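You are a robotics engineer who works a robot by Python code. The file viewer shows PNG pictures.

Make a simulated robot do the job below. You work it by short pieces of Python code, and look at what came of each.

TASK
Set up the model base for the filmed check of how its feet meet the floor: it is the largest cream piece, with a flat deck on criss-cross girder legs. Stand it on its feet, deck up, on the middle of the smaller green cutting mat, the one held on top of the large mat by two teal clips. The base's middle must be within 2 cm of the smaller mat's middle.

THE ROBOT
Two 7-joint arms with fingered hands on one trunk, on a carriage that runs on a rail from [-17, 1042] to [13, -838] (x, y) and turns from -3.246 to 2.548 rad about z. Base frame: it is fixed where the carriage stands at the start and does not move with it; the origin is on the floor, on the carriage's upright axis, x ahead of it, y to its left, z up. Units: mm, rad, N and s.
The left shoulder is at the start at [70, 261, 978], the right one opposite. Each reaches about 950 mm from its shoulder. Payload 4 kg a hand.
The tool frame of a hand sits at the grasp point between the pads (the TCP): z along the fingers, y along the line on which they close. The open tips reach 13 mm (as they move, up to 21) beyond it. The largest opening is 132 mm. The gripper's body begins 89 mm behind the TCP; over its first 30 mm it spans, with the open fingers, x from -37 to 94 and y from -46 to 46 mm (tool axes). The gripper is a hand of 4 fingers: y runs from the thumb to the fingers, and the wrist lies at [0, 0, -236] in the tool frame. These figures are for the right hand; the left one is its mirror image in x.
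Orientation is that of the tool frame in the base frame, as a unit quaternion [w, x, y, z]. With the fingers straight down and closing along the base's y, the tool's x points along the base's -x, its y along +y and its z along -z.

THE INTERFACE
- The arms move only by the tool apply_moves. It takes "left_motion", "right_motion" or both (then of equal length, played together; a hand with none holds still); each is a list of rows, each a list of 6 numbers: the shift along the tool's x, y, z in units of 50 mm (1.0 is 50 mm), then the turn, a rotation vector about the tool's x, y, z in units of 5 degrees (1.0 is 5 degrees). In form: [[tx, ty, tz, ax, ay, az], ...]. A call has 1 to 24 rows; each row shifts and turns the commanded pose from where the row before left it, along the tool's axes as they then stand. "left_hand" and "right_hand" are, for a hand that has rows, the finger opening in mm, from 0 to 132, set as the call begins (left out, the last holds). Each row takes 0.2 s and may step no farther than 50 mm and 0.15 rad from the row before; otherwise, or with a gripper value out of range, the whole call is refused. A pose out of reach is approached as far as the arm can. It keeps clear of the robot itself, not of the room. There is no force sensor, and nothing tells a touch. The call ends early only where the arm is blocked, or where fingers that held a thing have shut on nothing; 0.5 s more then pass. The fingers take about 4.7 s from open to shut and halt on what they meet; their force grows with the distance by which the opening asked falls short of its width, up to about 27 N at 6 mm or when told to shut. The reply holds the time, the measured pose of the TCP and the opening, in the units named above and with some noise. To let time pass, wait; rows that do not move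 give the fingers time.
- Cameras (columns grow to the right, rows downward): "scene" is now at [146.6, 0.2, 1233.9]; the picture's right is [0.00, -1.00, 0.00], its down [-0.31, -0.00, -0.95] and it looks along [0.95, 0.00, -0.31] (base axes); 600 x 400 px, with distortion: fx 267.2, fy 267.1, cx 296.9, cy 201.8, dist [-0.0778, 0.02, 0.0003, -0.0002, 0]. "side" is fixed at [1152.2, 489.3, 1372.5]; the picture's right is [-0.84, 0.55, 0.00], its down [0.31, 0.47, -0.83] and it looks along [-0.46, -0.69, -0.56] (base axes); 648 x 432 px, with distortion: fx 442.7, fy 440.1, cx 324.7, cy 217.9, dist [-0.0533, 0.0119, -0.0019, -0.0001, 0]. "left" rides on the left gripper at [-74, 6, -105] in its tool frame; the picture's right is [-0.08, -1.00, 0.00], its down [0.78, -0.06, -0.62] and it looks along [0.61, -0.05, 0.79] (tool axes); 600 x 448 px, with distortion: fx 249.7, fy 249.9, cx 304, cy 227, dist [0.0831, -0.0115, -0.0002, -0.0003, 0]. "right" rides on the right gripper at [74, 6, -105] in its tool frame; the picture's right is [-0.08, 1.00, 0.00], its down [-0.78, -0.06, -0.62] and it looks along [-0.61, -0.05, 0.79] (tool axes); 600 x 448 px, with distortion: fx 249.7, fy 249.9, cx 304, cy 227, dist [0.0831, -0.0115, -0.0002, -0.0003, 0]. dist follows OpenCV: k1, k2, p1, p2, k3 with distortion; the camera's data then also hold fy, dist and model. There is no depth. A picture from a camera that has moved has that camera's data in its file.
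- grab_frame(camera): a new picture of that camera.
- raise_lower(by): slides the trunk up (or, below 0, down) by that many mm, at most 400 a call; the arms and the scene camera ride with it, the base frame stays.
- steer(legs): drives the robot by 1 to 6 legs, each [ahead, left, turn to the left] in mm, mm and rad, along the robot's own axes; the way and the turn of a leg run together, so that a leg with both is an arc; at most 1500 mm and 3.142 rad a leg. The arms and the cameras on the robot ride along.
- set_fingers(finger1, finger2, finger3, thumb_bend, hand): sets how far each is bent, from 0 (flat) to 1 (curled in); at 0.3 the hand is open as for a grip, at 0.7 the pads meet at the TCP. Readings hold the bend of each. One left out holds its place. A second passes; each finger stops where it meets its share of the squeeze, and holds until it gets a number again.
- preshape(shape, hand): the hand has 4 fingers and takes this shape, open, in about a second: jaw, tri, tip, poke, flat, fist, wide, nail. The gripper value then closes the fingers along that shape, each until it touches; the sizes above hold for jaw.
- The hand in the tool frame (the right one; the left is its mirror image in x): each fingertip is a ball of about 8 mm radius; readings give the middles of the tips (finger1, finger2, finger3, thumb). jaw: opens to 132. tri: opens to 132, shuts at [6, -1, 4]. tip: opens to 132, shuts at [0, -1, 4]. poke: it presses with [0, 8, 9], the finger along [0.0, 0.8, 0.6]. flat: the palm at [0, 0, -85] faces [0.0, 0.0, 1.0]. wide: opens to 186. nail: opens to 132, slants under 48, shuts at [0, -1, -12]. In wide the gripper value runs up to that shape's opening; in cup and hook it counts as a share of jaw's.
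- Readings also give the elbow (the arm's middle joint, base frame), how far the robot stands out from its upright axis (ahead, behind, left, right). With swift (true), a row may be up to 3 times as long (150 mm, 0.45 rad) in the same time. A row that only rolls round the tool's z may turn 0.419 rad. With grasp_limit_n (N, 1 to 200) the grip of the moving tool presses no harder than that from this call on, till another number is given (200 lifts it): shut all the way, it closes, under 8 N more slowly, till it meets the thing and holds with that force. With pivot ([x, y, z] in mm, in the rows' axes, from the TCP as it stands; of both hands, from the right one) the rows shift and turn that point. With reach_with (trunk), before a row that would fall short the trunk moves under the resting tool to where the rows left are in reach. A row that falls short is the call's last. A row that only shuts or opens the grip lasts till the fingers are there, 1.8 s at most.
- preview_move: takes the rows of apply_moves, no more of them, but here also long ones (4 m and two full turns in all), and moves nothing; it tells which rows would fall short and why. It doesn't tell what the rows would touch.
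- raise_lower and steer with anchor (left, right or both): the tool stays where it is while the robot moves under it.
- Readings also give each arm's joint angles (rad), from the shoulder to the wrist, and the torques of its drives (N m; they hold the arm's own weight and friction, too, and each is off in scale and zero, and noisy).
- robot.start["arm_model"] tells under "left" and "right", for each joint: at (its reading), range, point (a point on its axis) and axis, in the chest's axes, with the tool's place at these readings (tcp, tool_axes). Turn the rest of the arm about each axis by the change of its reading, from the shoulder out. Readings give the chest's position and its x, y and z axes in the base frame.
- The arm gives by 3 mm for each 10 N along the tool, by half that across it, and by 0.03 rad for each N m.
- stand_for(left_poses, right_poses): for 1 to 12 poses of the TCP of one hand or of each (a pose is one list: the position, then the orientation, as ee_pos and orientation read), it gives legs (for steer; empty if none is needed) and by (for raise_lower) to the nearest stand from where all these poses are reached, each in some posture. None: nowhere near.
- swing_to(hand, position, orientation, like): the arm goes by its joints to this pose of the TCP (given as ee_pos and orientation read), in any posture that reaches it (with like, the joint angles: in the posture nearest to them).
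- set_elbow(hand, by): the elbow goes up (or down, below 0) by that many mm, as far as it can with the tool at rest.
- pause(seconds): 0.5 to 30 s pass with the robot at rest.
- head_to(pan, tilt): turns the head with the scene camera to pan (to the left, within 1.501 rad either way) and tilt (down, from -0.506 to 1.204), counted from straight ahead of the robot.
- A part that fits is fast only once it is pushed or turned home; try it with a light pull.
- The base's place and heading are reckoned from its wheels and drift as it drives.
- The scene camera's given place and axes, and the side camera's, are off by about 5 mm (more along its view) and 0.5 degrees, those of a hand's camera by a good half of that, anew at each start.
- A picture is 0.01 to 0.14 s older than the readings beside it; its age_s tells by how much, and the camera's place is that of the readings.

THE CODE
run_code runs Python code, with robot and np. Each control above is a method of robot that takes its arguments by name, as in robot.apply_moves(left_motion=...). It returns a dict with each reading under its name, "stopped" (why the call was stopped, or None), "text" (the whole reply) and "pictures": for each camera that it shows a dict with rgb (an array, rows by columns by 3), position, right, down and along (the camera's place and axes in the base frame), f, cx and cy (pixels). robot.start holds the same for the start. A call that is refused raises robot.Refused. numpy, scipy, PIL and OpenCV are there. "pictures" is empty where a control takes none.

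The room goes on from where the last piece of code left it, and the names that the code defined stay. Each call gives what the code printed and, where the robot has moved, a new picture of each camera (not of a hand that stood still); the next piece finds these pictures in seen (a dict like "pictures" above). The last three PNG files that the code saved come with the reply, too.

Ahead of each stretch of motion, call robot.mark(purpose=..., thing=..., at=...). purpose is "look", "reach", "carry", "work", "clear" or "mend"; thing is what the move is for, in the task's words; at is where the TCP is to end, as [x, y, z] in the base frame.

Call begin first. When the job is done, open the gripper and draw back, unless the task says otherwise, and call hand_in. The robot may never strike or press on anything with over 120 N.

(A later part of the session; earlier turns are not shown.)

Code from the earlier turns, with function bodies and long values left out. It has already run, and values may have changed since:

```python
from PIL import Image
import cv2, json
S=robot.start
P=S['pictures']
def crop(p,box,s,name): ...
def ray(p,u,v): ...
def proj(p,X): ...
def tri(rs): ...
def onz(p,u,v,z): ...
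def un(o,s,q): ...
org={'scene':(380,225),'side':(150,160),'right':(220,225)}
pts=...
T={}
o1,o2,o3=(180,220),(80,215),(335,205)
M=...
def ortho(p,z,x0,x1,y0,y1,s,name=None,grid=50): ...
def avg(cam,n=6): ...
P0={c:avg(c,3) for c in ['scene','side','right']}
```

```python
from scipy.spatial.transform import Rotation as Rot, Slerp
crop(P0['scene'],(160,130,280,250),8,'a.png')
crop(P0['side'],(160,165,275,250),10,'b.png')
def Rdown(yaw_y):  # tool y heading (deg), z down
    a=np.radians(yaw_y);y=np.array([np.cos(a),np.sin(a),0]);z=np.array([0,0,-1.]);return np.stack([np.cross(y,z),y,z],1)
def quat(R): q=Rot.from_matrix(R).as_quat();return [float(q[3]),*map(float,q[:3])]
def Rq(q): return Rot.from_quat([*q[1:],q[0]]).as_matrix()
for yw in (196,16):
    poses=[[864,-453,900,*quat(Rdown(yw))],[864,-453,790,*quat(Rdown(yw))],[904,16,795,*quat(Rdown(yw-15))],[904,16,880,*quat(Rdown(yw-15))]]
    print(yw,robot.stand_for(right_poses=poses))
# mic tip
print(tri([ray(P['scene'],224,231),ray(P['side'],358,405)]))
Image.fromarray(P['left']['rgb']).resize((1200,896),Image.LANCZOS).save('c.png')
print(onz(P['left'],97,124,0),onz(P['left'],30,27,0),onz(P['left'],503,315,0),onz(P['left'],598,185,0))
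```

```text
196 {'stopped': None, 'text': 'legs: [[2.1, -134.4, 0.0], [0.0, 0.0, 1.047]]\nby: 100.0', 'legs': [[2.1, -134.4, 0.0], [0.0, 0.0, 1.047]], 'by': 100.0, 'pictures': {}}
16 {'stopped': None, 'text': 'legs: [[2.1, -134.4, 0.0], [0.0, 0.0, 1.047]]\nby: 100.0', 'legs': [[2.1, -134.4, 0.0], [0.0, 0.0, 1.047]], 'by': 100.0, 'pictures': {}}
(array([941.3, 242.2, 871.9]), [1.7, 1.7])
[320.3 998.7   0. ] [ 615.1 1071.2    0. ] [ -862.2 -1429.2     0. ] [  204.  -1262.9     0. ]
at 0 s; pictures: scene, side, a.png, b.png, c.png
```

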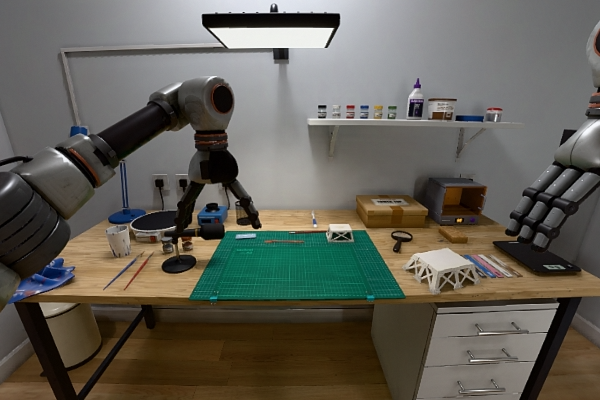

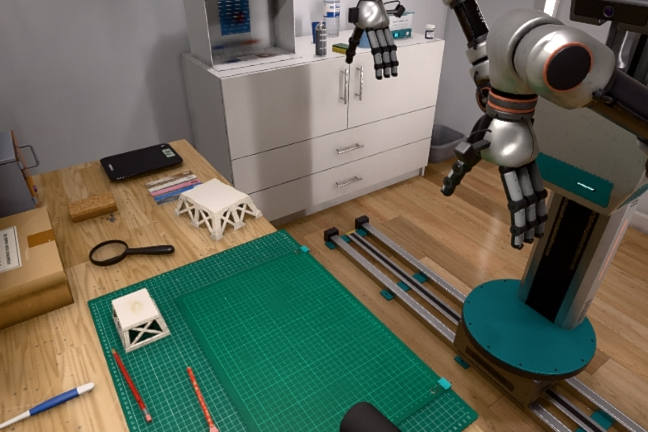

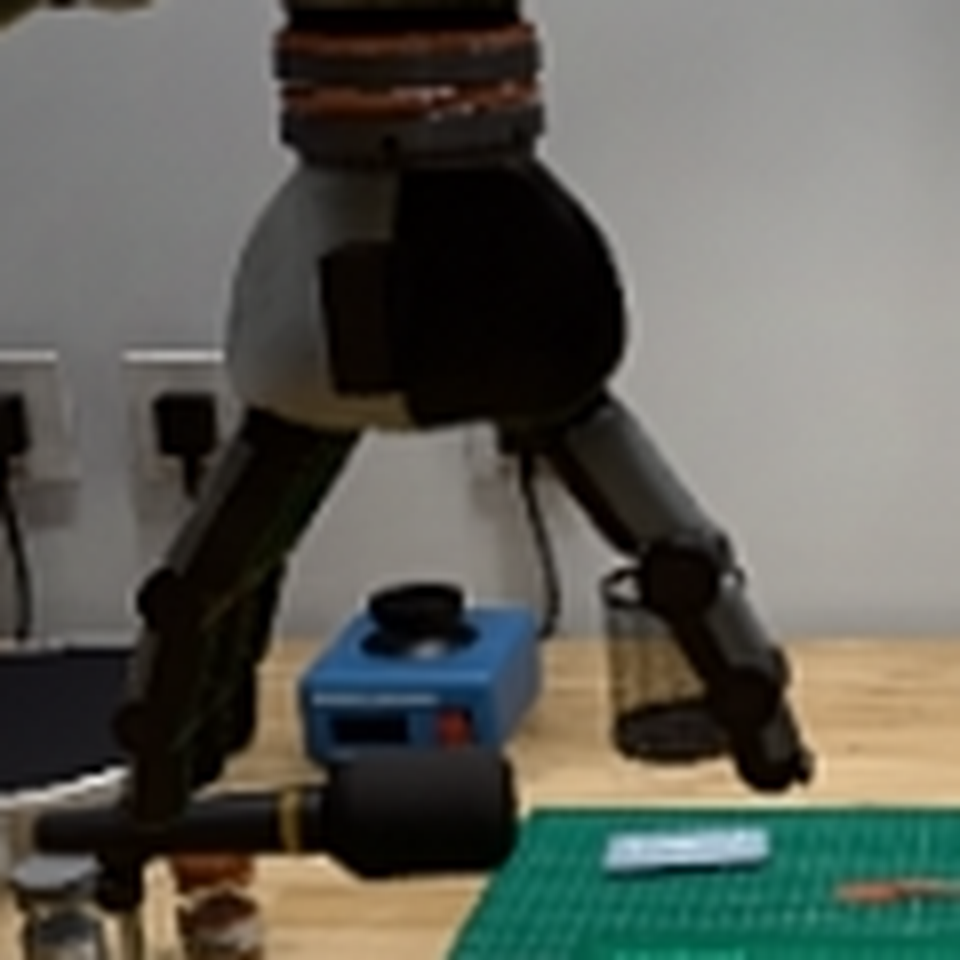

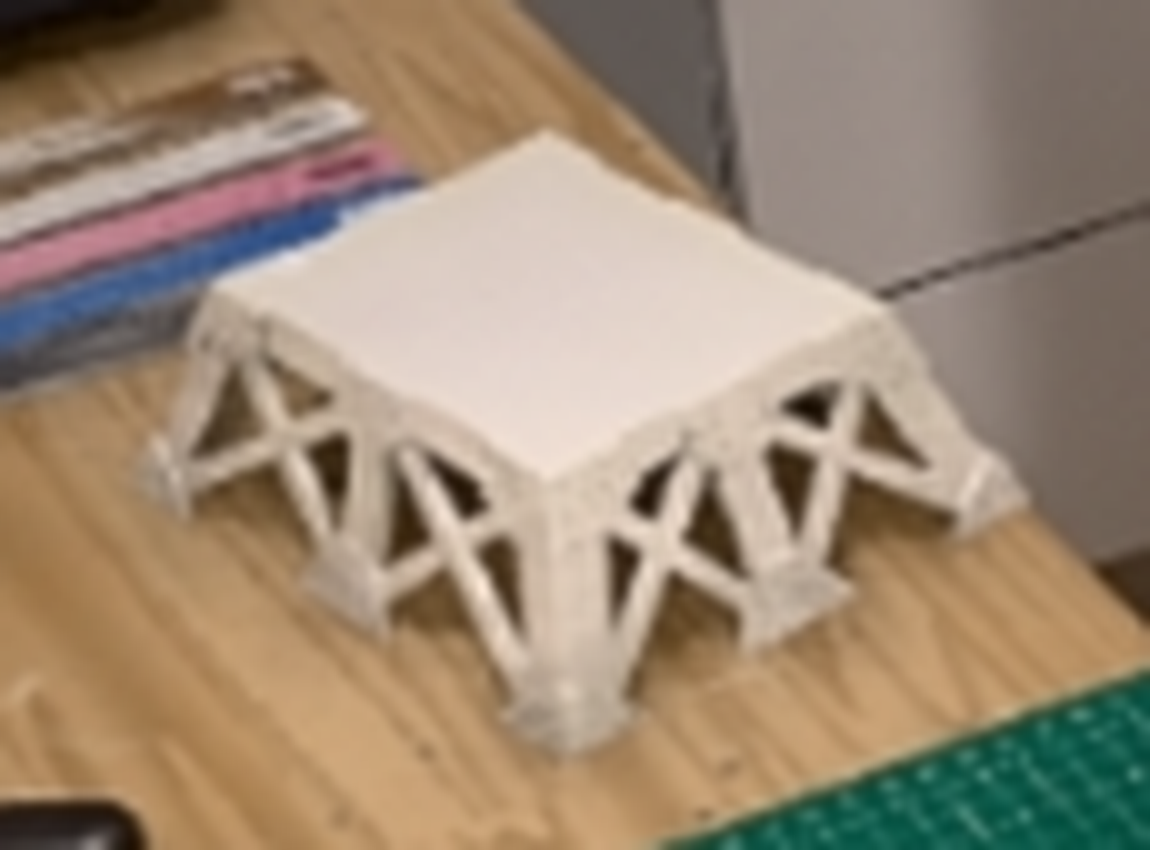

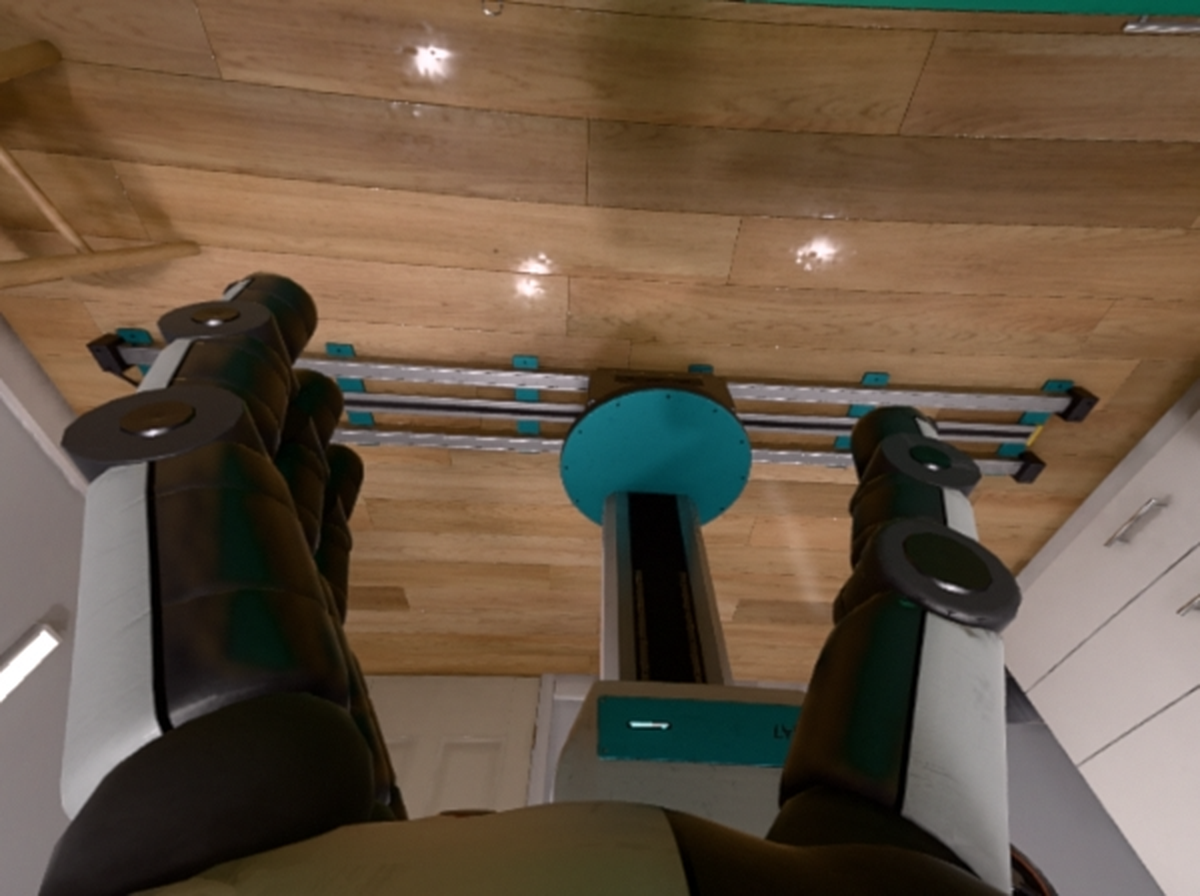

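```python
from scipy.optimize import least_squares
AM=S['arm_model']['right']
at=np.array(AM['at']);rng=np.array(AM['range']);pt=np.array(AM['point']);ax=np.array(AM['axis']);ax/=np.linalg.norm(ax,axis=1)[:,None]
def fk(q):
    R=np.eye(3);t=np.zeros(3);ps=[]
    for i in range(7):
        ps.append(R@pt[i]+t)
        Ri=Rot.from_rotvec(ax[i]*(q[i]-at[i])).as_matrix()
        t=R@(pt[i]-Ri@pt[i])+t;R=R@Ri
    return R@np.array(AM['tcp'])+t,R@np.array(AM['tool_axes']).T,np.array(ps)
def ik(p,R,q0,ch,h,w=1.0):
    Rc=Rot.from_euler('z',h).as_matrix();pc=Rc.T@(np.array(p)-ch);Rt=Rc.T@R
    def f(q):
        a,b,_=fk(q);return np.r_[a-pc,200*Rot.from_matrix(b@Rt.T).as_rotvec(),w*(q-q0)]
    r=least_squares(f,np.clip(q0,rng[:,0]+.031,rng[:,1]-.031),bounds=(rng[:,0]+.03,rng[:,1]-.03))
    return r.x,np.linalg.norm(r.fun[:6]),Rc@fk(r.x)[2][3]+ch
np.set_printoptions(precision=2,suppress=True,linewidth=160)
path=[([864,-453,880],196),([864,-453,795],196),([864,-453,860],196),([884,-220,860],188),([904,16,860],181),([904,16,800],181),([904,16,900],181)]
for h,cy in [(1.047,-134),(1.047,-90),(0.96,-80),(1.15,-150)]:
    ch=np.array([1,cy,979.])
    print('---',h,cy)
    for q0 in [at,np.array([1.6,1.0,1.5,.8,1.5,1.7,0]),np.array([0,1.7,1.0,.8,-1,1.7,0]),np.array([0.5,1.3,0,.8,-2,1.7,0]),np.array([2.6,1.1,-1.0,.8,0,1.5,0])]:
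        q=q0
        for i,(p,yw) in enumerate(path):
            q,e,el=ik(p,Rdown(yw),q,ch,h)
            if i in(0,3,5): print(q,round(e,1),el.round())
        print()
```

```text
--- 1.047 -134
[ 0.55  2.03 -1.14  0.7  -0.92  1.55 -0.47] 0.0 [ 532. -431. 1104.]
[-0.11  2.08 -0.61  0.97 -0.72  1.36  0.07] 0.0 [ 573. -333. 1142.]
[-0.98  2.35 -0.21  0.69 -0.22  1.3   0.3 ] 0.0 [ 611. -140. 1096.]

[ 1.82  0.97  1.16  1.13  1.53  1.81 -1.37] 0.0 [ 631. -212. 1037.]
[ 1.67  0.52  1.3   1.35  1.53  1.8  -0.98] 0.0 [ 598.  -45. 1019.]
[ 1.59  0.33  1.41  1.01  1.64  1.71 -0.31] 0.0 [563.  18. 991.]

[ 0.79  1.96 -1.    0.67 -1.27  1.68 -0.42] 0.0 [ 535. -442. 1072.]
[-0.    1.96 -0.43  0.93 -1.    1.48  0.16] 0.0 [ 579. -354. 1108.]
[-1.    2.29 -0.01  0.64 -0.42  1.34  0.35] 0.0 [ 617. -152. 1084.]

[ 1.11  1.87 -0.88  0.66 -1.69  1.83 -0.41] 0.0 [ 542. -445. 1036.]
[ 1.31  1.55 -0.85  0.91 -1.87  1.92  0.21] 0.0 [ 602. -360.  991.]
[ 1.47  1.02 -0.93  0.54 -2.08  1.8   0.47] 0.0 [ 634. -170.  976.]

[ 0.86  1.93 -0.96  0.67 -1.37  1.71 -0.41] 0.0 [ 536. -444. 1063.]
[ 1.23  1.55 -0.77  0.91 -1.87  1.92  0.21] 0.0 [ 602. -360.  990.]
[ 1.45  1.02 -0.87  0.55 -2.13  1.81  0.47] 0.0 [ 634. -169.  973.]

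--- 1.047 -90
[ 0.61  1.98 -1.18  0.53 -0.95  1.61 -0.6 ] 0.0 [ 539. -388. 1085.]
[ 0.06  2.03 -0.68  0.94 -0.84  1.42  0.04] 0.0 [ 567. -319. 1127.]
[-0.86  2.27 -0.22  0.78 -0.35  1.26  0.29] 0.0 [ 612. -134. 1108.]

[ 1.82  1.11  1.09  0.99  1.62  1.85 -1.35] 0.0 [ 628. -219. 1028.]
[ 1.64  0.61  1.27  1.33  1.58  1.84 -1.04] 0.0 [ 611.  -30. 1008.]
[ 1.56  0.35  1.37  1.12  1.68  1.75 -0.42] 0.0 [567.  56. 980.]

[ 0.88  1.9  -0.93  0.49 -1.45  1.74 -0.56] 0.0 [ 543. -395. 1056.]
[ 1.07  1.64 -0.7   0.89 -1.79  1.88  0.14] 0.0 [ 589. -340. 1002.]
[ 1.36  1.13 -0.8   0.67 -2.09  1.84  0.46] 0.0 [ 636. -167.  963.]

[ 1.13  1.84 -0.76  0.5  -1.86  1.85 -0.57] 0.0 [ 548. -395. 1033.]
[ 1.24  1.63 -0.83  0.89 -1.82  1.9   0.14] 0.0 [ 590. -339.  998.]
[ 1.4   1.14 -0.9   0.66 -2.03  1.82  0.47] 0.0 [ 636. -169.  968.]

[ 0.72  1.95 -1.07  0.51 -1.16  1.67 -0.58] 0.0 [ 540. -392. 1072.]
[ 0.18  1.94 -0.58  0.91 -1.05  1.51  0.09] 0.0 [ 571. -332. 1101.]
[-0.87  2.22 -0.09  0.76 -0.48  1.3   0.34] 0.0 [ 616. -144. 1099.]

--- 0.96 -80
[ 0.37  1.92 -0.9   0.51 -0.97  1.62 -0.58] 0.0 [ 538. -394. 1083.]
[-0.23  2.08 -0.5   0.92 -0.7   1.38  0.  ] 0.0 [ 565. -310. 1137.]
[-0.99  2.37 -0.16  0.71 -0.26  1.29  0.27] 0.0 [ 607. -129. 1098.]

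[ 1.86  0.99  1.16  0.98  1.53  1.79 -1.33] 0.0 [ 620. -222. 1043.]
[ 1.69  0.5   1.32  1.3   1.52  1.79 -1.  ] 0.0 [ 601.  -38. 1024.]
[ 1.59  0.28  1.42  1.04  1.63  1.71 -0.37] 0.0 [564.  38. 992.]

[ 0.62  1.82 -0.61  0.48 -1.49  1.76 -0.55] 0.1 [ 542. -400. 1053.]
[-0.17  1.96 -0.29  0.88 -0.98  1.49  0.08] 0.0 [ 570. -329. 1106.]
[-1.02  2.3   0.06  0.66 -0.47  1.34  0.33] 0.0 [ 612. -143. 1085.]

[ 0.86  1.74 -0.46  0.49 -1.88  1.86 -0.55] 0.0 [ 547. -400. 1033.]
[ 1.18  1.47 -0.61  0.86 -2.    1.97  0.11] 0.0 [ 593. -332.  981.]
[ 1.39  0.97 -0.71  0.59 -2.24  1.85  0.42] 0.0 [ 628. -156.  962.]

[ 0.42  1.9  -0.84  0.5  -1.08  1.65 -0.57] 0.1 [ 539. -396. 1076.]
[-0.21  2.05 -0.45  0.91 -0.77  1.4   0.02] 0.0 [ 566. -315. 1130.]
[-0.99  2.35 -0.11  0.7  -0.31  1.3   0.28] 0.0 [ 608. -133. 1095.]

--- 1.15 -150
[ 0.76  2.1  -1.33  0.71 -0.96  1.56 -0.48] 0.0 [ 532. -427. 1102.]
[ 0.26  2.02 -0.79  0.97 -0.93  1.44  0.14] 0.0 [ 577. -348. 1120.]
[-0.84  2.22 -0.25  0.75 -0.35  1.28  0.34] 0.0 [ 618. -148. 1102.]

[ 1.75  1.12  1.11  1.14  1.63  1.88 -1.39] 0.0 [ 639. -212. 1017.]
[ 1.61  0.65  1.25  1.38  1.6   1.87 -1.02] 0.0 [ 608.  -39. 1000.]
[ 1.55  0.42  1.35  1.08  1.7   1.76 -0.36] 0.0 [566.  34. 978.]

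[ 1.01  2.04 -1.15  0.68 -1.35  1.7  -0.43] 0.0 [ 536. -438. 1066.]
[ 1.01  1.75 -0.79  0.94 -1.63  1.81  0.23] 0.0 [ 596. -367. 1021.]
[ 1.41  1.18 -0.91  0.63 -2.03  1.81  0.51] 0.0 [ 641. -178.  972.]

[ 1.31  1.97 -0.99  0.67 -1.78  1.86 -0.43] 0.0 [ 544. -440. 1028.]
[ 1.38  1.7  -1.01  0.94 -1.78  1.89  0.22] 0.0 [ 600. -363. 1000.]
[ 1.47  1.19 -1.06  0.62 -1.94  1.78  0.51] 0.0 [ 642. -180.  978.]

[ 0.96  2.05 -1.19  0.68 -1.27  1.67 -0.43] 0.0 [ 535. -437. 1073.]
[ 0.85  1.78 -0.73  0.94 -1.54  1.76  0.23] 0.0 [ 593. -368. 1034.]
[ 1.4   1.18 -0.89  0.63 -2.05  1.82  0.5 ] 0.0 [ 641. -177.  970.]
at 0 s; pictures: none, as the robot has not moved
```

```python
q=at.copy();p0=np.array(S['right_ee_pos'])
for cy,h in [(-45,0),(-90,0),(-131,0)]+[(-131,h) for h in np.linspace(.15,1.047,7)]:
    q,e,el=ik(p0,Rdown(90),q,np.array([1,cy,979.]),h);print(cy,round(h,2),q,round(e,1),el.round())
for s in np.linspace(.1,1,10):
    q,e,el=ik(p0+(np.array([864,-453,890])-p0)*s,Rdown(90+106*s),q,np.array([1,-131,979.]),1.047);print(round(s,1),q,round(e,1),el.round())
```

```text
-45 0 [-0.17  2.54  0.34  1.55 -0.63  1.61  1.84] 0.0 [ 153. -510. 1282.]
-90 0 [-0.25  2.54  0.51  1.57 -0.65  1.63  1.98] 0.0 [ 175. -551. 1277.]
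-131 0 [-0.35  2.54  0.69  1.56 -0.69  1.65  2.12] 0.0 [ 203. -588. 1269.]
-131 0.15 [-0.21  2.38  0.61  1.67 -0.75  1.72  2.22] 0.0 [ 228. -609. 1249.]
-131 0.3 [-0.02  2.22  0.51  1.75 -0.82  1.83  2.34] 0.0 [ 261. -626. 1214.]
-131 0.45 [ 0.24  2.08  0.37  1.82 -0.88  1.98  2.45] 0.0 [ 301. -632. 1171.]
-131 0.6 [ 0.67  2.21 -0.09  1.87 -0.84  1.98  2.37] 0.0 [ 283. -619. 1171.]
-131 0.75 [ 0.91  2.43 -0.4   1.9  -0.82  1.98  2.25] 0.0 [ 254. -595. 1170.]
-131 0.9 [ 1.11  2.54 -0.55  1.93 -0.87  1.98  2.25] 33.5 [ 266. -579. 1134.]
-131 1.05 [ 1.29  2.54 -0.6   1.96 -0.92  1.98  2.37] 98.2 [ 320. -554. 1087.]
0.1 [ 1.25  2.54 -0.7   1.86 -1.03  1.98  2.03] 76.0 [ 324. -551. 1096.]
0.2 [ 1.21  2.54 -0.79  1.77 -1.11  1.98  1.71] 48.2 [ 328. -547. 1104.]
0.3 [ 1.18  2.54 -0.85  1.68 -1.16  1.98  1.42] 15.9 [ 331. -544. 1110.]
0.4 [ 1.18  2.48 -0.89  1.6  -1.23  1.98  1.18] 0.0 [ 351. -543. 1102.]
0.5 [ 1.18  2.4  -0.93  1.5  -1.3   1.95  0.94] 0.0 [ 380. -537. 1093.]
0.6 [ 1.17  2.32 -0.96  1.38 -1.35  1.92  0.69] 0.0 [ 409. -528. 1086.]
0.7 [ 1.15  2.23 -0.99  1.25 -1.4   1.88  0.44] 0.0 [ 439. -515. 1079.]
0.8 [ 1.12  2.14 -0.99  1.09 -1.44  1.84  0.17] 0.0 [ 470. -498. 1072.]
0.9 [ 1.06  2.03 -0.97  0.89 -1.48  1.81 -0.11] 0.0 [ 503. -474. 1064.]
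1.0 [ 0.93  1.9  -0.86  0.63 -1.53  1.78 -0.43] 0.0 [ 540. -439. 1055.]
at 0 s; pictures: none, as the robot has not moved
```

```python
robot.mark(purpose="reach",thing="model base",at=[864,-453,795])
r=robot.steer(legs=[[2.2,-140,0],[0,0,1.08]])
print(r['text'])
r=robot.head_to(pan=-1.28,tilt=0.5)
print(r['text'])
```

```text
time: 4.2
left_ee_pos: [169.5, 508.8, 1021.0]
left_orientation: [0.0, -0.514, 0.858, 0.0]
left_opening: 131.9
left_shape: jaw
left_bend: [0.3, 0.3, 0.3, 0.3]
left_fingertips: [[-23.3, 73.6, 5.2], [0.3, 73.5, 4.6], [23.3, 74.0, 4.4], [-0.2, -76.1, 3.4]]
left_joint angles: [1.937, 0.291, -1.405, 0.773, -1.508, 2.009, -1.045]
left_joint torques: [23.9, -0.2, 7.33, -0.99, 0.68, -0.22, 0.09]
left_elbow: [-102.8, 380.6, 1117.0]
right_ee_pos: [552.2, 86.9, 1084.6]
right_orientation: [0.0, -0.513, 0.858, 0.0]
right_opening: 131.8
right_shape: jaw
right_bend: [0.3, 0.3, 0.3, 0.3]
right_fingertips: [[22.9, 74.4, 4.4], [0.0, 74.3, 4.8], [-22.7, 73.6, 5.2], [0.6, -75.6, 4.5]]
right_joint angles: [-0.113, 2.56, 0.168, 1.518, -0.592, 1.593, 1.681]
right_joint torques: [16.08, 7.21, 6.4, -8.87, 1.05, -0.05, -0.03]
right_elbow: [471.9, -236.2, 1289.3]
trunk travel left (down, up): [-456.0, 484.0]
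robot x, y, heading: [4.6, -141.1, 1.084]
stands out: [1275.0, 853.0, 783.0, 547.0]
chest position: [3.9, -139.8, 979.2]
chest axes: [[0.4717, 0.8817, 0.0001], [-0.8817, 0.4717, 0.0005], [0.0004, -0.0003, 1.0]]
head pan, tilt: [0.002, 0.318]
time: 6.0
left_ee_pos: [169.4, 509.3, 1020.3]
left_orientation: [0.0, -0.514, 0.858, 0.0]
left_opening: 131.9
left_shape: jaw
left_bend: [0.3, 0.3, 0.3, 0.3]
left_fingertips: [[-23.3, 73.6, 5.2], [0.3, 73.5, 4.6], [23.3, 74.0, 4.4], [-0.2, -76.1, 3.4]]
left_joint angles: [1.937, 0.291, -1.405, 0.773, -1.508, 2.011, -1.045]
left_joint torques: [23.3, -0.07, 7.74, -0.67, 0.78, -0.27, 0.1]
left_elbow: [-102.8, 380.6, 1117.0]
right_ee_pos: [552.5, 87.1, 1084.3]
right_orientation: [0.0, -0.514, 0.858, 0.0]
right_opening: 131.8
right_shape: jaw
right_bend: [0.3, 0.3, 0.3, 0.3]
right_fingertips: [[22.9, 74.4, 4.4], [0.0, 74.3, 4.8], [-22.7, 73.6, 5.2], [0.6, -75.6, 4.5]]
right_joint angles: [-0.113, 2.56, 0.168, 1.518, -0.592, 1.593, 1.681]
right_joint torques: [15.41, 7.37, 6.41, -9.21, 1.01, 0.04, -0.03]
right_elbow: [471.9, -236.2, 1289.3]
trunk travel left (down, up): [-456.0, 484.0]
robot x, y, heading: [4.6, -141.1, 1.084]
stands out: [1276.0, 853.0, 782.0, 547.0]
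chest position: [3.6, -139.6, 979.2]
chest axes: [[0.4714, 0.8819, 0.0], [-0.8819, 0.4714, 0.0], [0.0, 0.0, 1.0]]
head pan, tilt: [-1.281, 0.501]
at 6 s; pictures: scene, right, left, side
```

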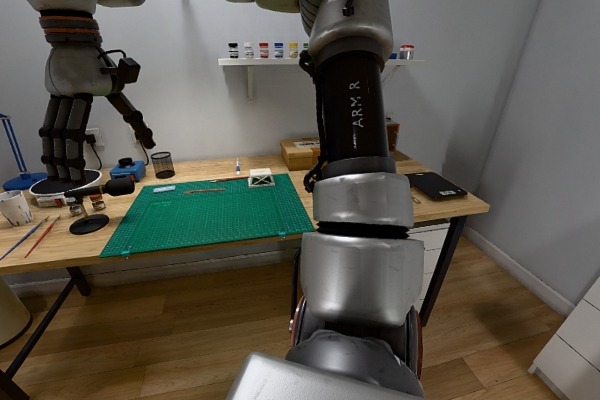

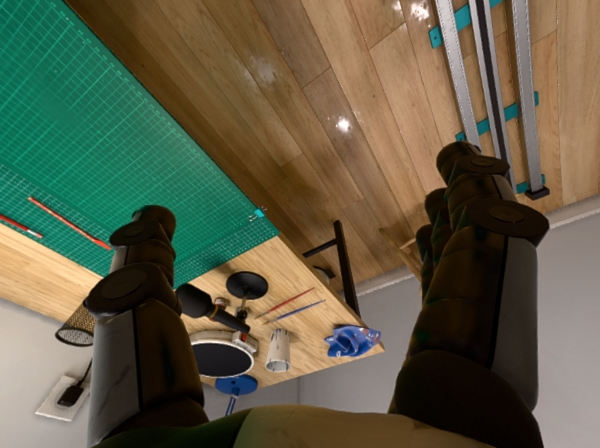

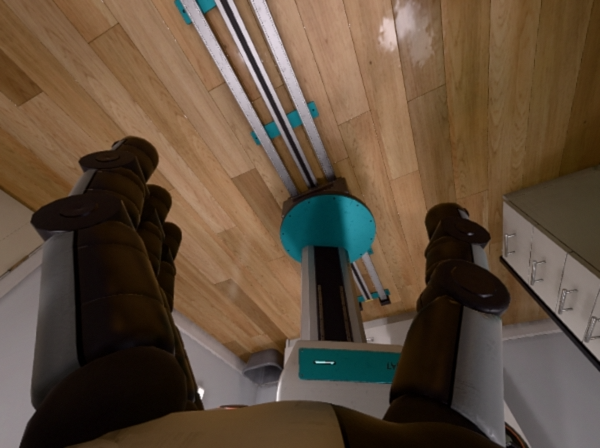

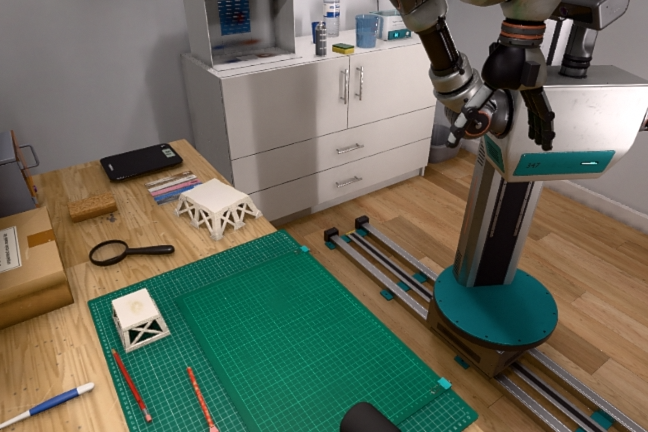

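```python
P1={c:seen[c] for c in seen}
ortho(P1['scene'],754,720,1250,-350,350,2,'a.png');ortho(P1['right'],754,720,1250,-350,350,2,'b.png')
def rows_from(p,R,poses):
    out=[]
    for p2,R2 in poses:
        p2=np.array(p2,float)
        out.append([*map(float,R.T@(p2-p)/50),*map(float,np.degrees(Rot.from_matrix(R.T@R2).as_rotvec())/5)]);p,R=p2,R2
    return out
cp=np.array(r['right_ee_pos']);cR=Rq(r['right_orientation'])
full=[([864,-453,885],196),([864,-453,795],196),([864,-453,850],196),([904,16,850],181),([904,16,800],181),([904,16,870],181),([700,0,950],181)]
print(robot.preview_move(right_motion=rows_from(cp,cR,[(p,Rdown(y)) for p,y in full]))['text'])
ch=np.array(r['chest position']);h=1.08
q=np.array(r['right_joint angles'])
for s in np.linspace(.1,1,10):
    q,e,el=ik(cp+(np.array([864,-453,885])-cp)*s,Rdown(151.8+44.2*s),q,ch,h);print(round(s,1),q,round(e,1),el.round())
```

```text
every row is in reach
right fingertips at the last pose, as now bent (base frame): [[626.0, -25.0, 945.0], [626.0, -2.0, 945.0], [626.0, 21.0, 945.0], [775.0, 1.0, 946.0]]
0.1 [ 0.    2.43  0.09  1.59 -0.7   1.61  1.58] 0.0 [ 493. -287. 1264.]
0.2 [ 0.14  2.32 -0.02  1.63 -0.82  1.65  1.45] 0.0 [ 507. -333. 1234.]
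0.3 [ 0.3   2.22 -0.17  1.64 -0.93  1.7   1.29] 0.0 [ 513. -375. 1201.]
0.4 [ 0.49  2.18 -0.36  1.62 -1.03  1.73  1.1 ] 0.0 [ 510. -409. 1173.]
0.5 [ 0.64  2.17 -0.55  1.56 -1.1   1.73  0.88] 0.0 [ 501. -435. 1153.]
0.6 [ 0.75  2.17 -0.72  1.48 -1.15  1.72  0.64] 0.0 [ 494. -452. 1138.]
0.7 [ 0.82  2.17 -0.85  1.36 -1.19  1.71  0.39] 0.0 [ 491. -462. 1125.]
0.8 [ 0.86  2.15 -0.96  1.2  -1.23  1.69  0.14] 0.0 [ 496. -465. 1111.]
0.9 [ 0.88  2.09 -1.03  0.99 -1.25  1.68 -0.12] 0.0 [ 510. -461. 1095.]
1.0 [ 0.85  2.   -1.06  0.69 -1.27  1.68 -0.42] 0.0 [ 535. -443. 1076.]
at 6 s; pictures: scene, side, a.png, b.png
```

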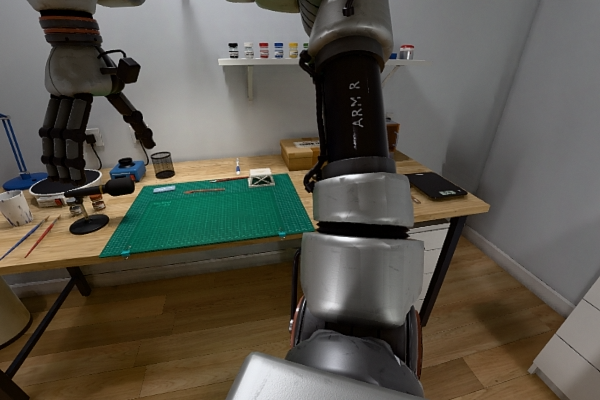

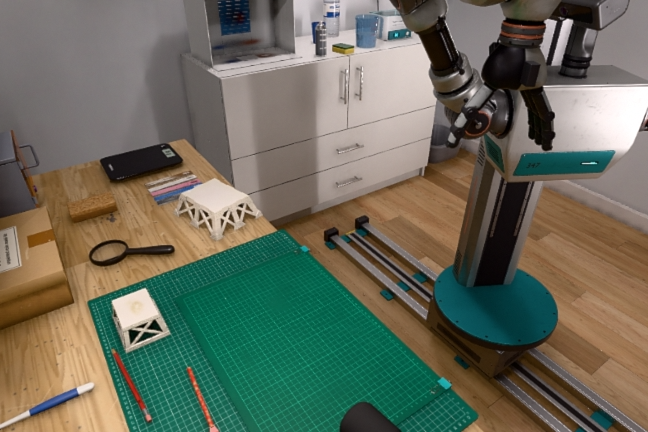

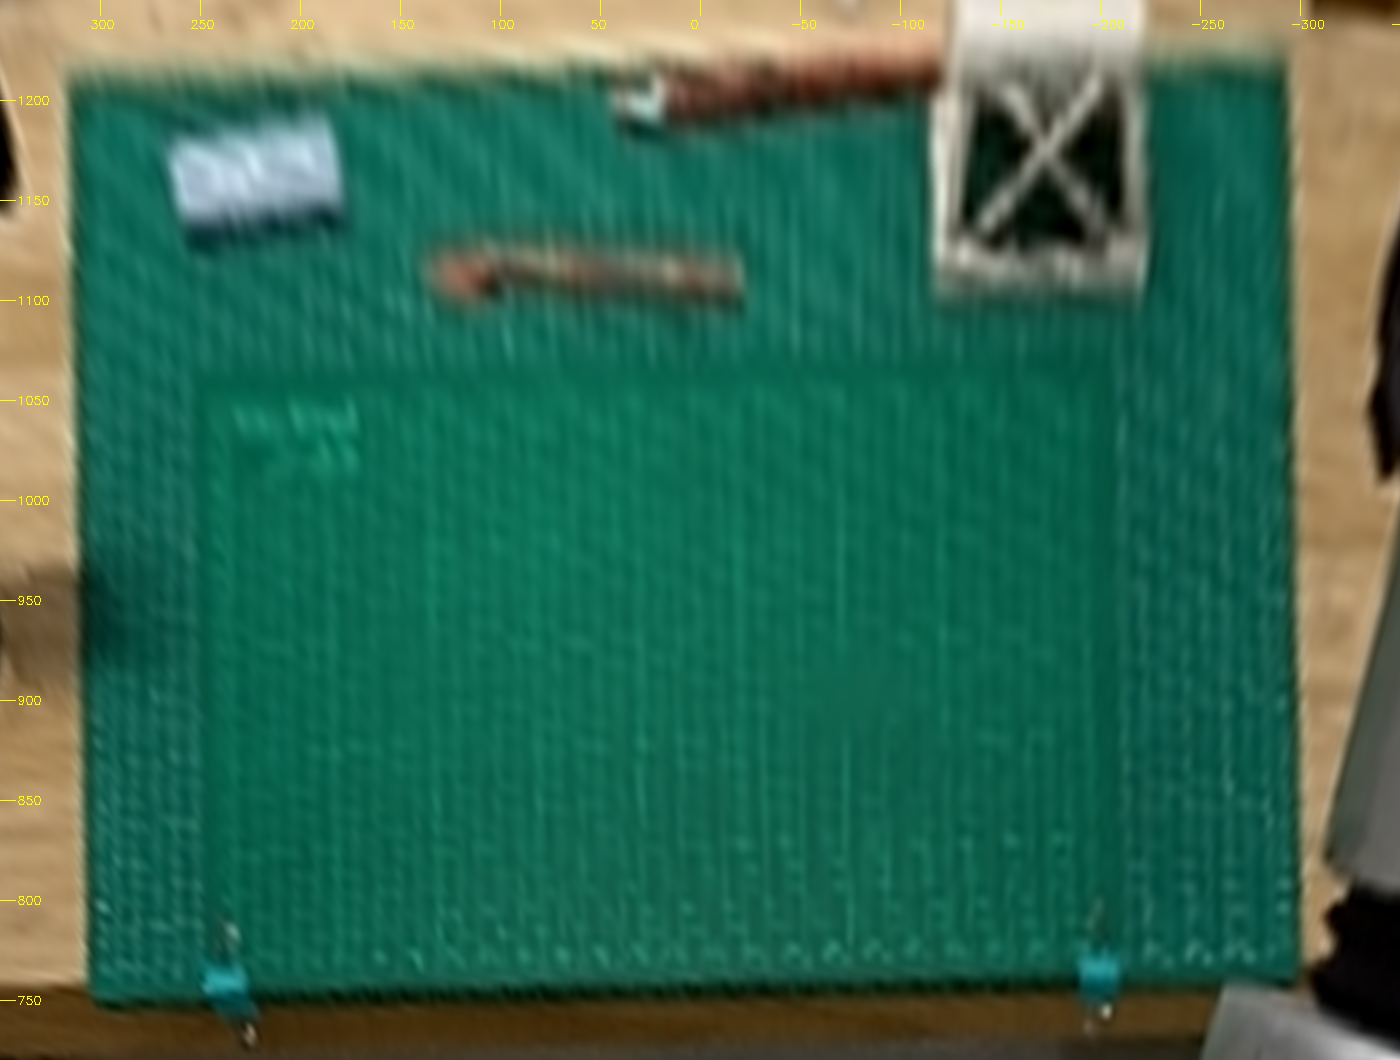

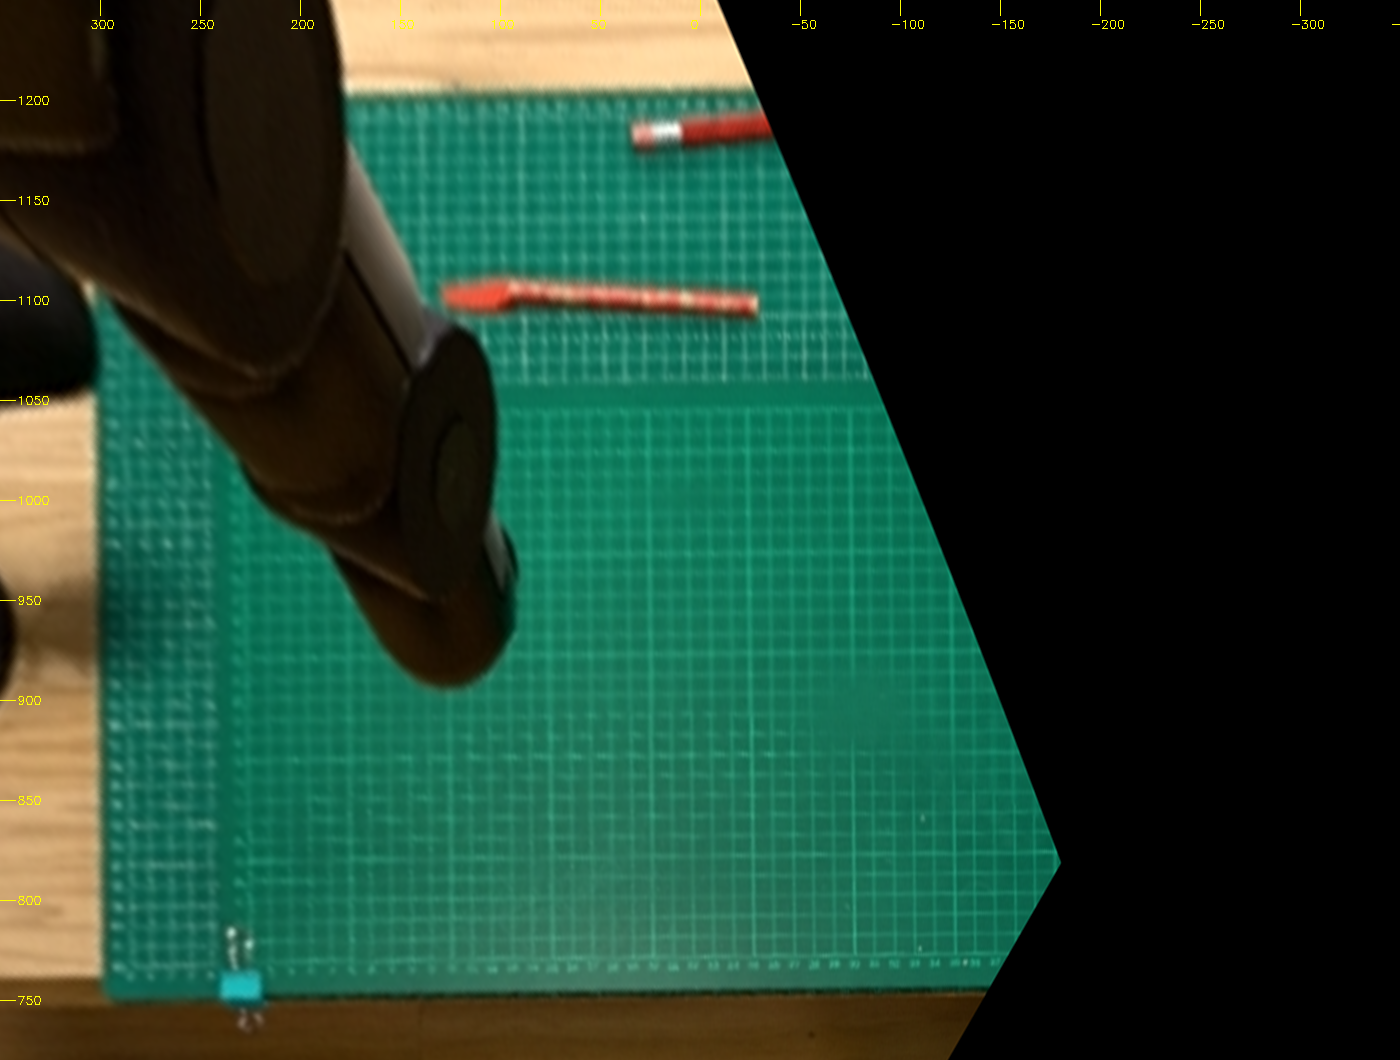

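```python
def ease(n):
    t=np.linspace(0,1,n+1)[1:];return t*t*(3-2*t)
def line(p,R,p2,R2,n,ctrl=None):
    p=np.array(p,float);p2=np.array(p2,float);sl=Slerp([0,1],Rot.from_matrix([R,R2]))
    c=(p+p2)/2 if ctrl is None else np.array(ctrl,float)
    return [((1-s)**2*p+2*s*(1-s)*c+s*s*p2,sl(min(s,1)).as_matrix()) for s in ease(n)]
poses=line(cp,cR,[864,-453,862],Rdown(196),23,ctrl=[740,-240,1010])
rows=rows_from(cp,cR,poses);print(max(np.linalg.norm(x[:3]) for x in rows))
robot.mark(purpose="reach",thing="model base",at=[864,-453,795])
r=robot.apply_moves(right_motion=rows,right_hand=132)
print(r['text']);cp,cR=poses[-1]
P2={c:avg(c,3) for c in ['right','side']}
crop(P2['right'],(0,0,600,448),2,'a.png');ortho(P2['right'],810,750,980,-570,-330,5,'b.png',grid=20)
crop(P2['side'],(130,60,310,260),5,'c.png')
```

```text
0.8730301804864626
time: 11.0
left_ee_pos: [169.4, 509.4, 1020.3]
left_orientation: [0.0, -0.514, 0.858, 0.0]
left_opening: 131.9
left_shape: jaw
left_bend: [0.3, 0.3, 0.3, 0.3]
left_fingertips: [[-23.3, 73.6, 5.2], [0.3, 73.5, 4.6], [23.3, 74.0, 4.4], [-0.2, -76.1, 3.4]]
left_joint angles: [1.937, 0.291, -1.405, 0.773, -1.508, 2.009, -1.045]
left_joint torques: [23.52, -0.33, 7.62, -0.71, 0.79, -0.28, 0.1]
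left_elbow: [-102.8, 380.6, 1117.0]
right_ee_pos: [864.1, -453.8, 861.1]
right_orientation: [-0.001, 0.797, -0.604, 0.0]
right_opening: 131.8
right_shape: jaw
right_bend: [0.3, 0.3, 0.3, 0.3]
right_fingertips: [[22.9, 74.4, 4.4], [0.0, 74.3, 4.8], [-22.7, 73.6, 5.2], [0.6, -75.6, 4.5]]
right_joint angles: [0.918, 1.993, -1.152, 0.724, -1.26, 1.634, -0.398]
right_joint torques: [-2.95, 12.51, 7.65, -3.75, 0.86, -0.06, 0.01]
right_elbow: [532.5, -449.2, 1066.5]
right joints allow a turn about the tool's z of: [3.491, -2.618]
trunk travel left (down, up): [-456.0, 484.0]
robot x, y, heading: [4.6, -141.1, 1.084]
stands out: [1276.0, 853.0, 782.0, 979.0]
chest position: [3.7, -139.5, 979.5]
chest axes: [[0.4714, 0.8819, -0.0001], [-0.8819, 0.4714, 0.0], [0.0, 0.0001, 1.0]]
head pan, tilt: [-1.281, 0.501]
at 11 s; pictures: scene, right, side, a.png, b.png, c.png
```

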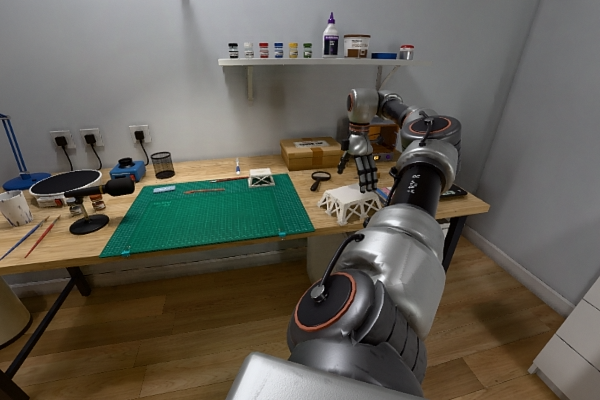

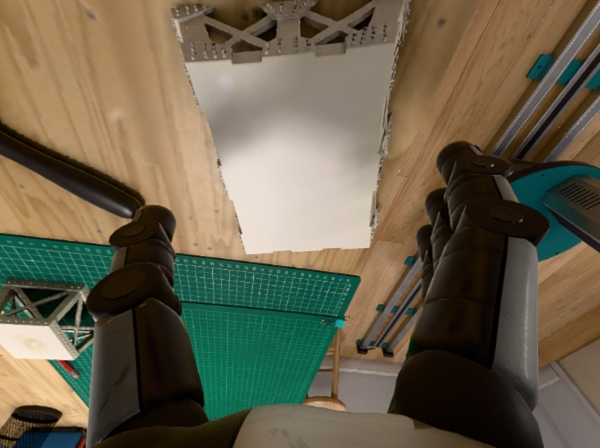

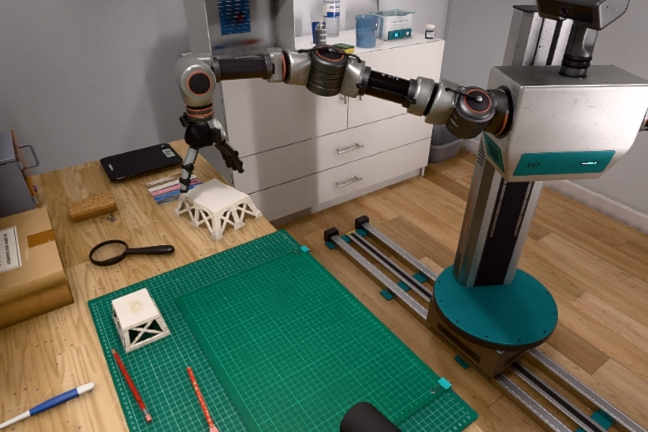

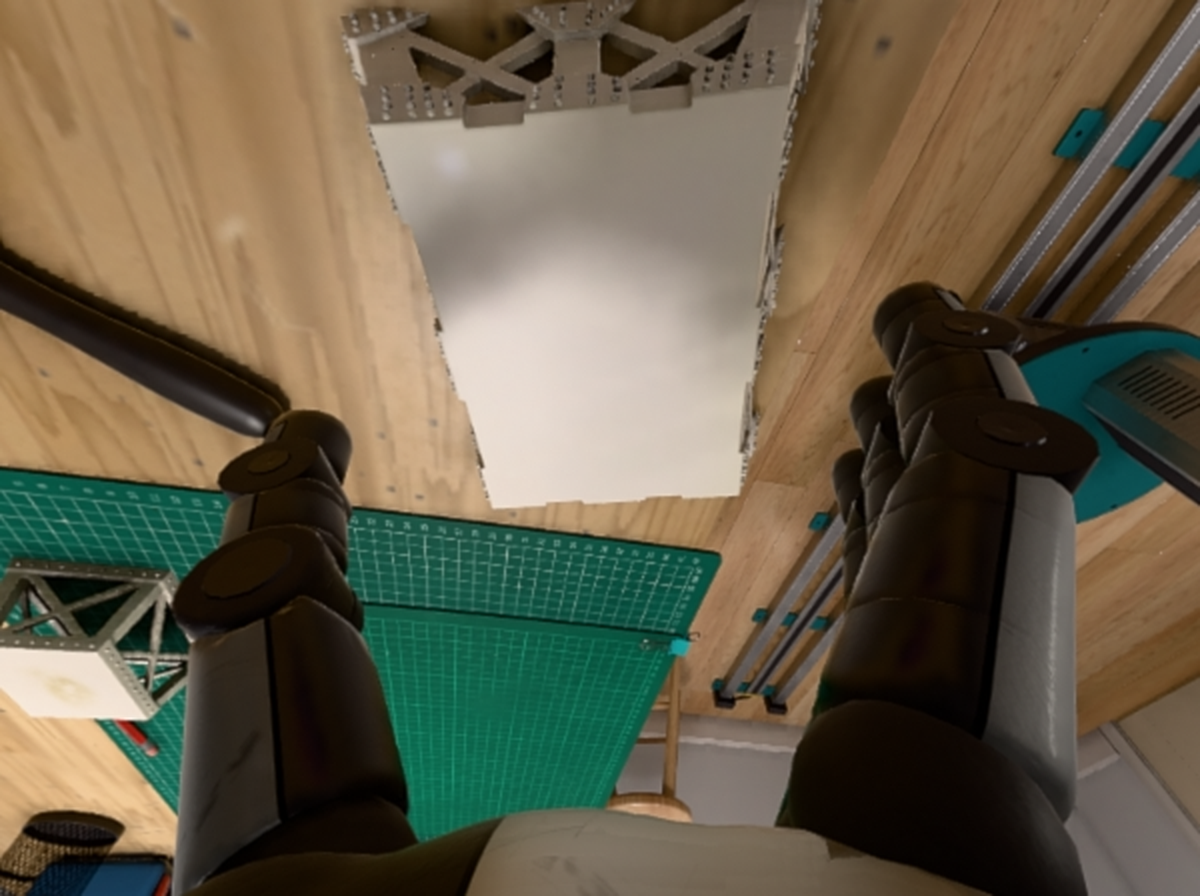

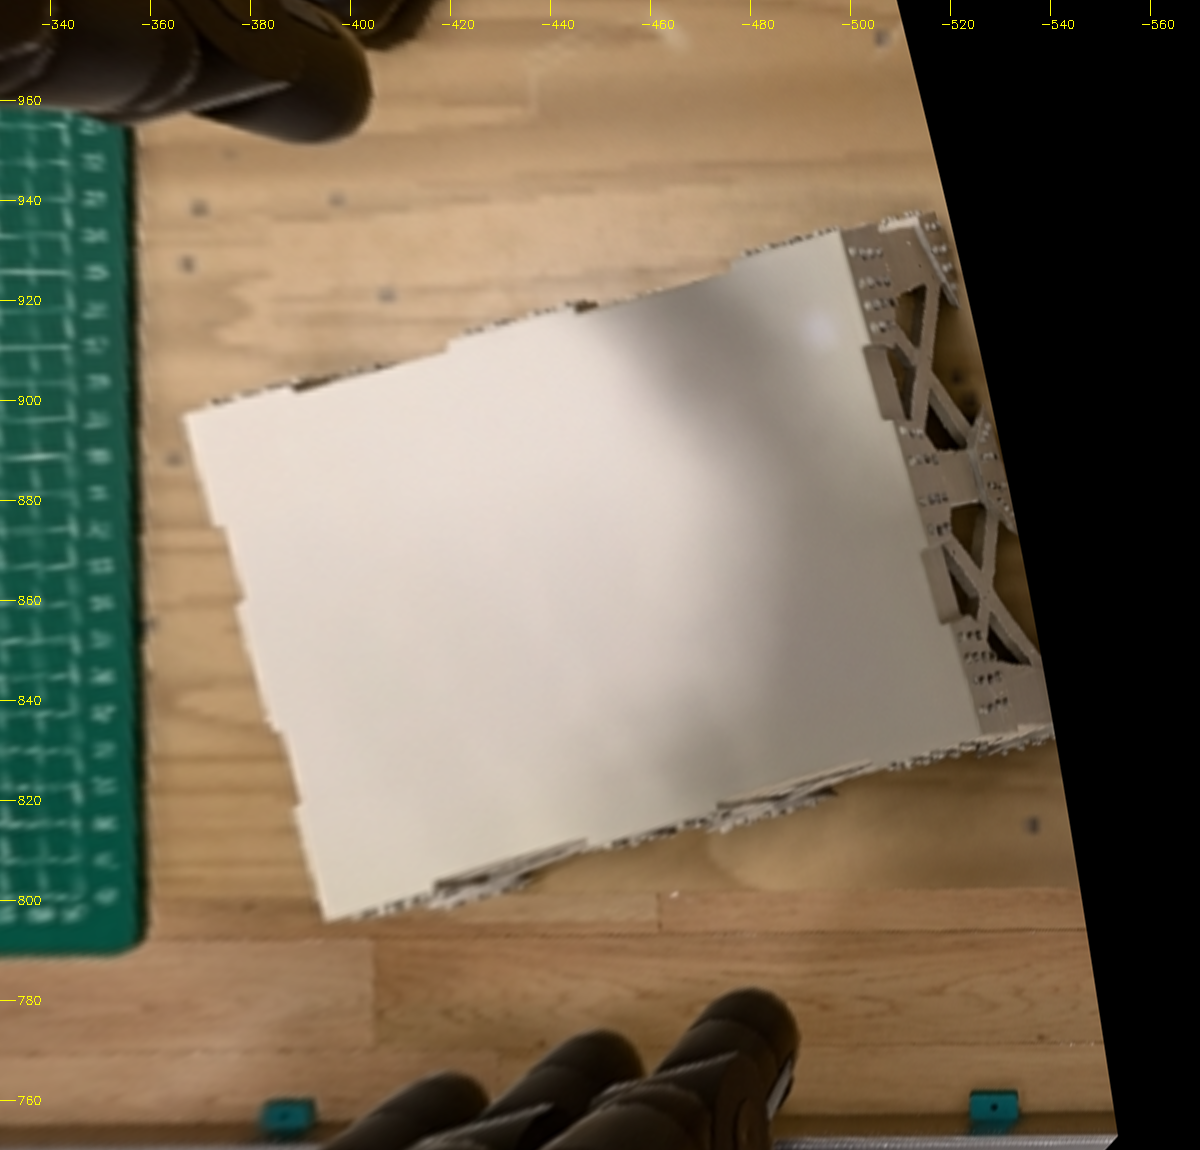

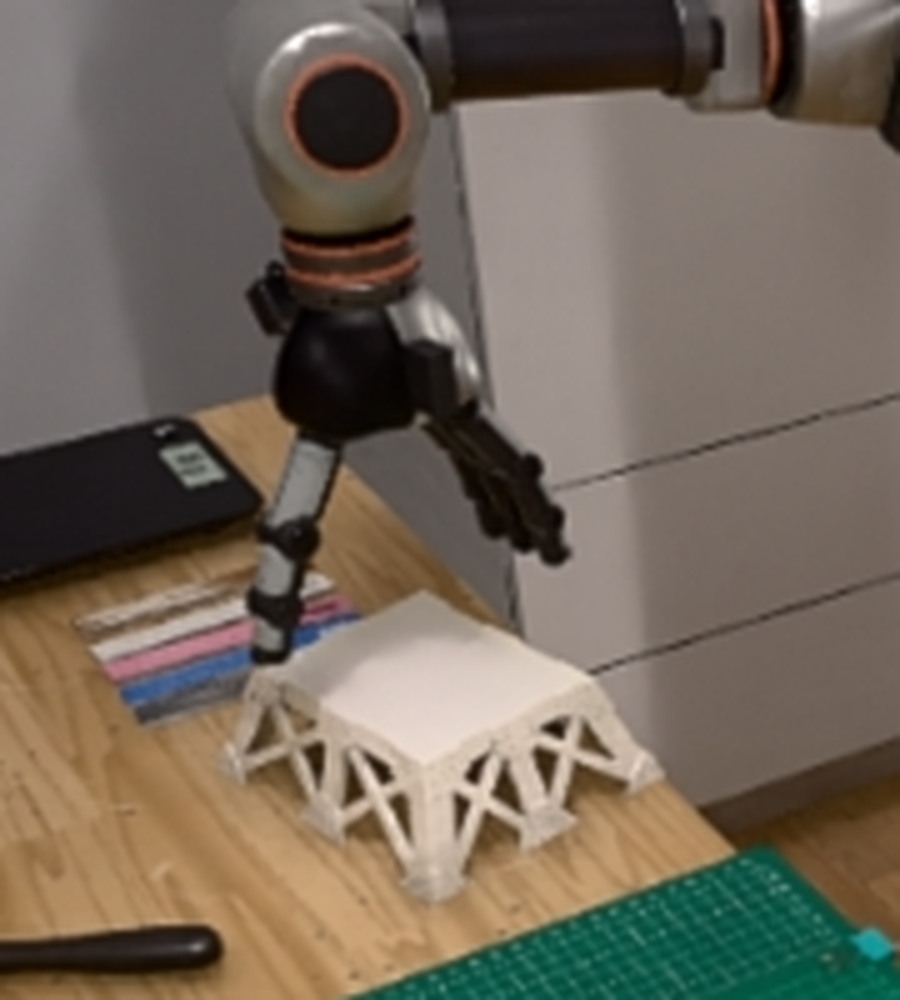

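```python
def tips_w(r):
    return np.array(r['right_ee_pos'])+np.array(r['right_fingertips'])@Rq(r['right_orientation']).T
def overlay(p,X,box,s,name,rad=8):
    im=np.array(Image.fromarray(p['rgb']).crop(box).resize(((box[2]-box[0])*s,(box[3]-box[1])*s),Image.LANCZOS))
    im=(255*(im/255.)**0.6).astype('u1')
    for x in X:
        d=x-p['position'];d/=np.linalg.norm(d);a=np.cross(d,[.3,.2,1]);a/=np.linalg.norm(a);b=np.cross(d,a)
        c=proj(p,[x+rad*(np.cos(t)*a+np.sin(t)*b) for t in np.linspace(0,6.283,30)])
        c=((c-box[:2]+.5)*s).astype('i4');cv2.polylines(im,[c],True,(0,255,255),1)
    Image.fromarray(im).save(name)
overlay(P2['right'],tips_w(r),(80,120,560,330),3,'a.png')
overlay(P2['side'],tips_w(r),(160,120,280,250),8,'b.png')
overlay(seen['scene'],tips_w(r),(305,130,405,235),9,'c.png')
for k in 'ABCD': print(k,onz(P['side'],*un(org['side'],8,pts[k]['side']),810))
# side elevation of the near long face from the first right-hand picture
c0=np.array([864.9,-446.4,810])
def face(p,c,sign,name):
    u=np.array([-np.sin(np.radians(15.7)),np.cos(np.radians(15.7)),0]);n=sign*np.array([u[1],-u[0],0])
    A,D=np.meshgrid(np.arange(-100,100,.2),np.arange(-10,70,.2))
    X=c+A[...,None]*u+(52.3+D[...,None]*.3)*n-D[...,None]*np.array([0,0,1])
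    uv=proj(p,X.reshape(-1,3)).reshape(*A.shape,2).astype('f4')
    return cv2.remap(p['rgb'],uv[...,0],uv[...,1],cv2.INTER_CUBIC)
```

```text
A [ 796.22 -392.77  810.  ]
B [ 832.17 -525.48  810.  ]
C [ 932.31 -496.35  810.  ]
D [ 894.67 -366.46  810.  ]
at 11 s; pictures: a.png, b.png, c.png
```

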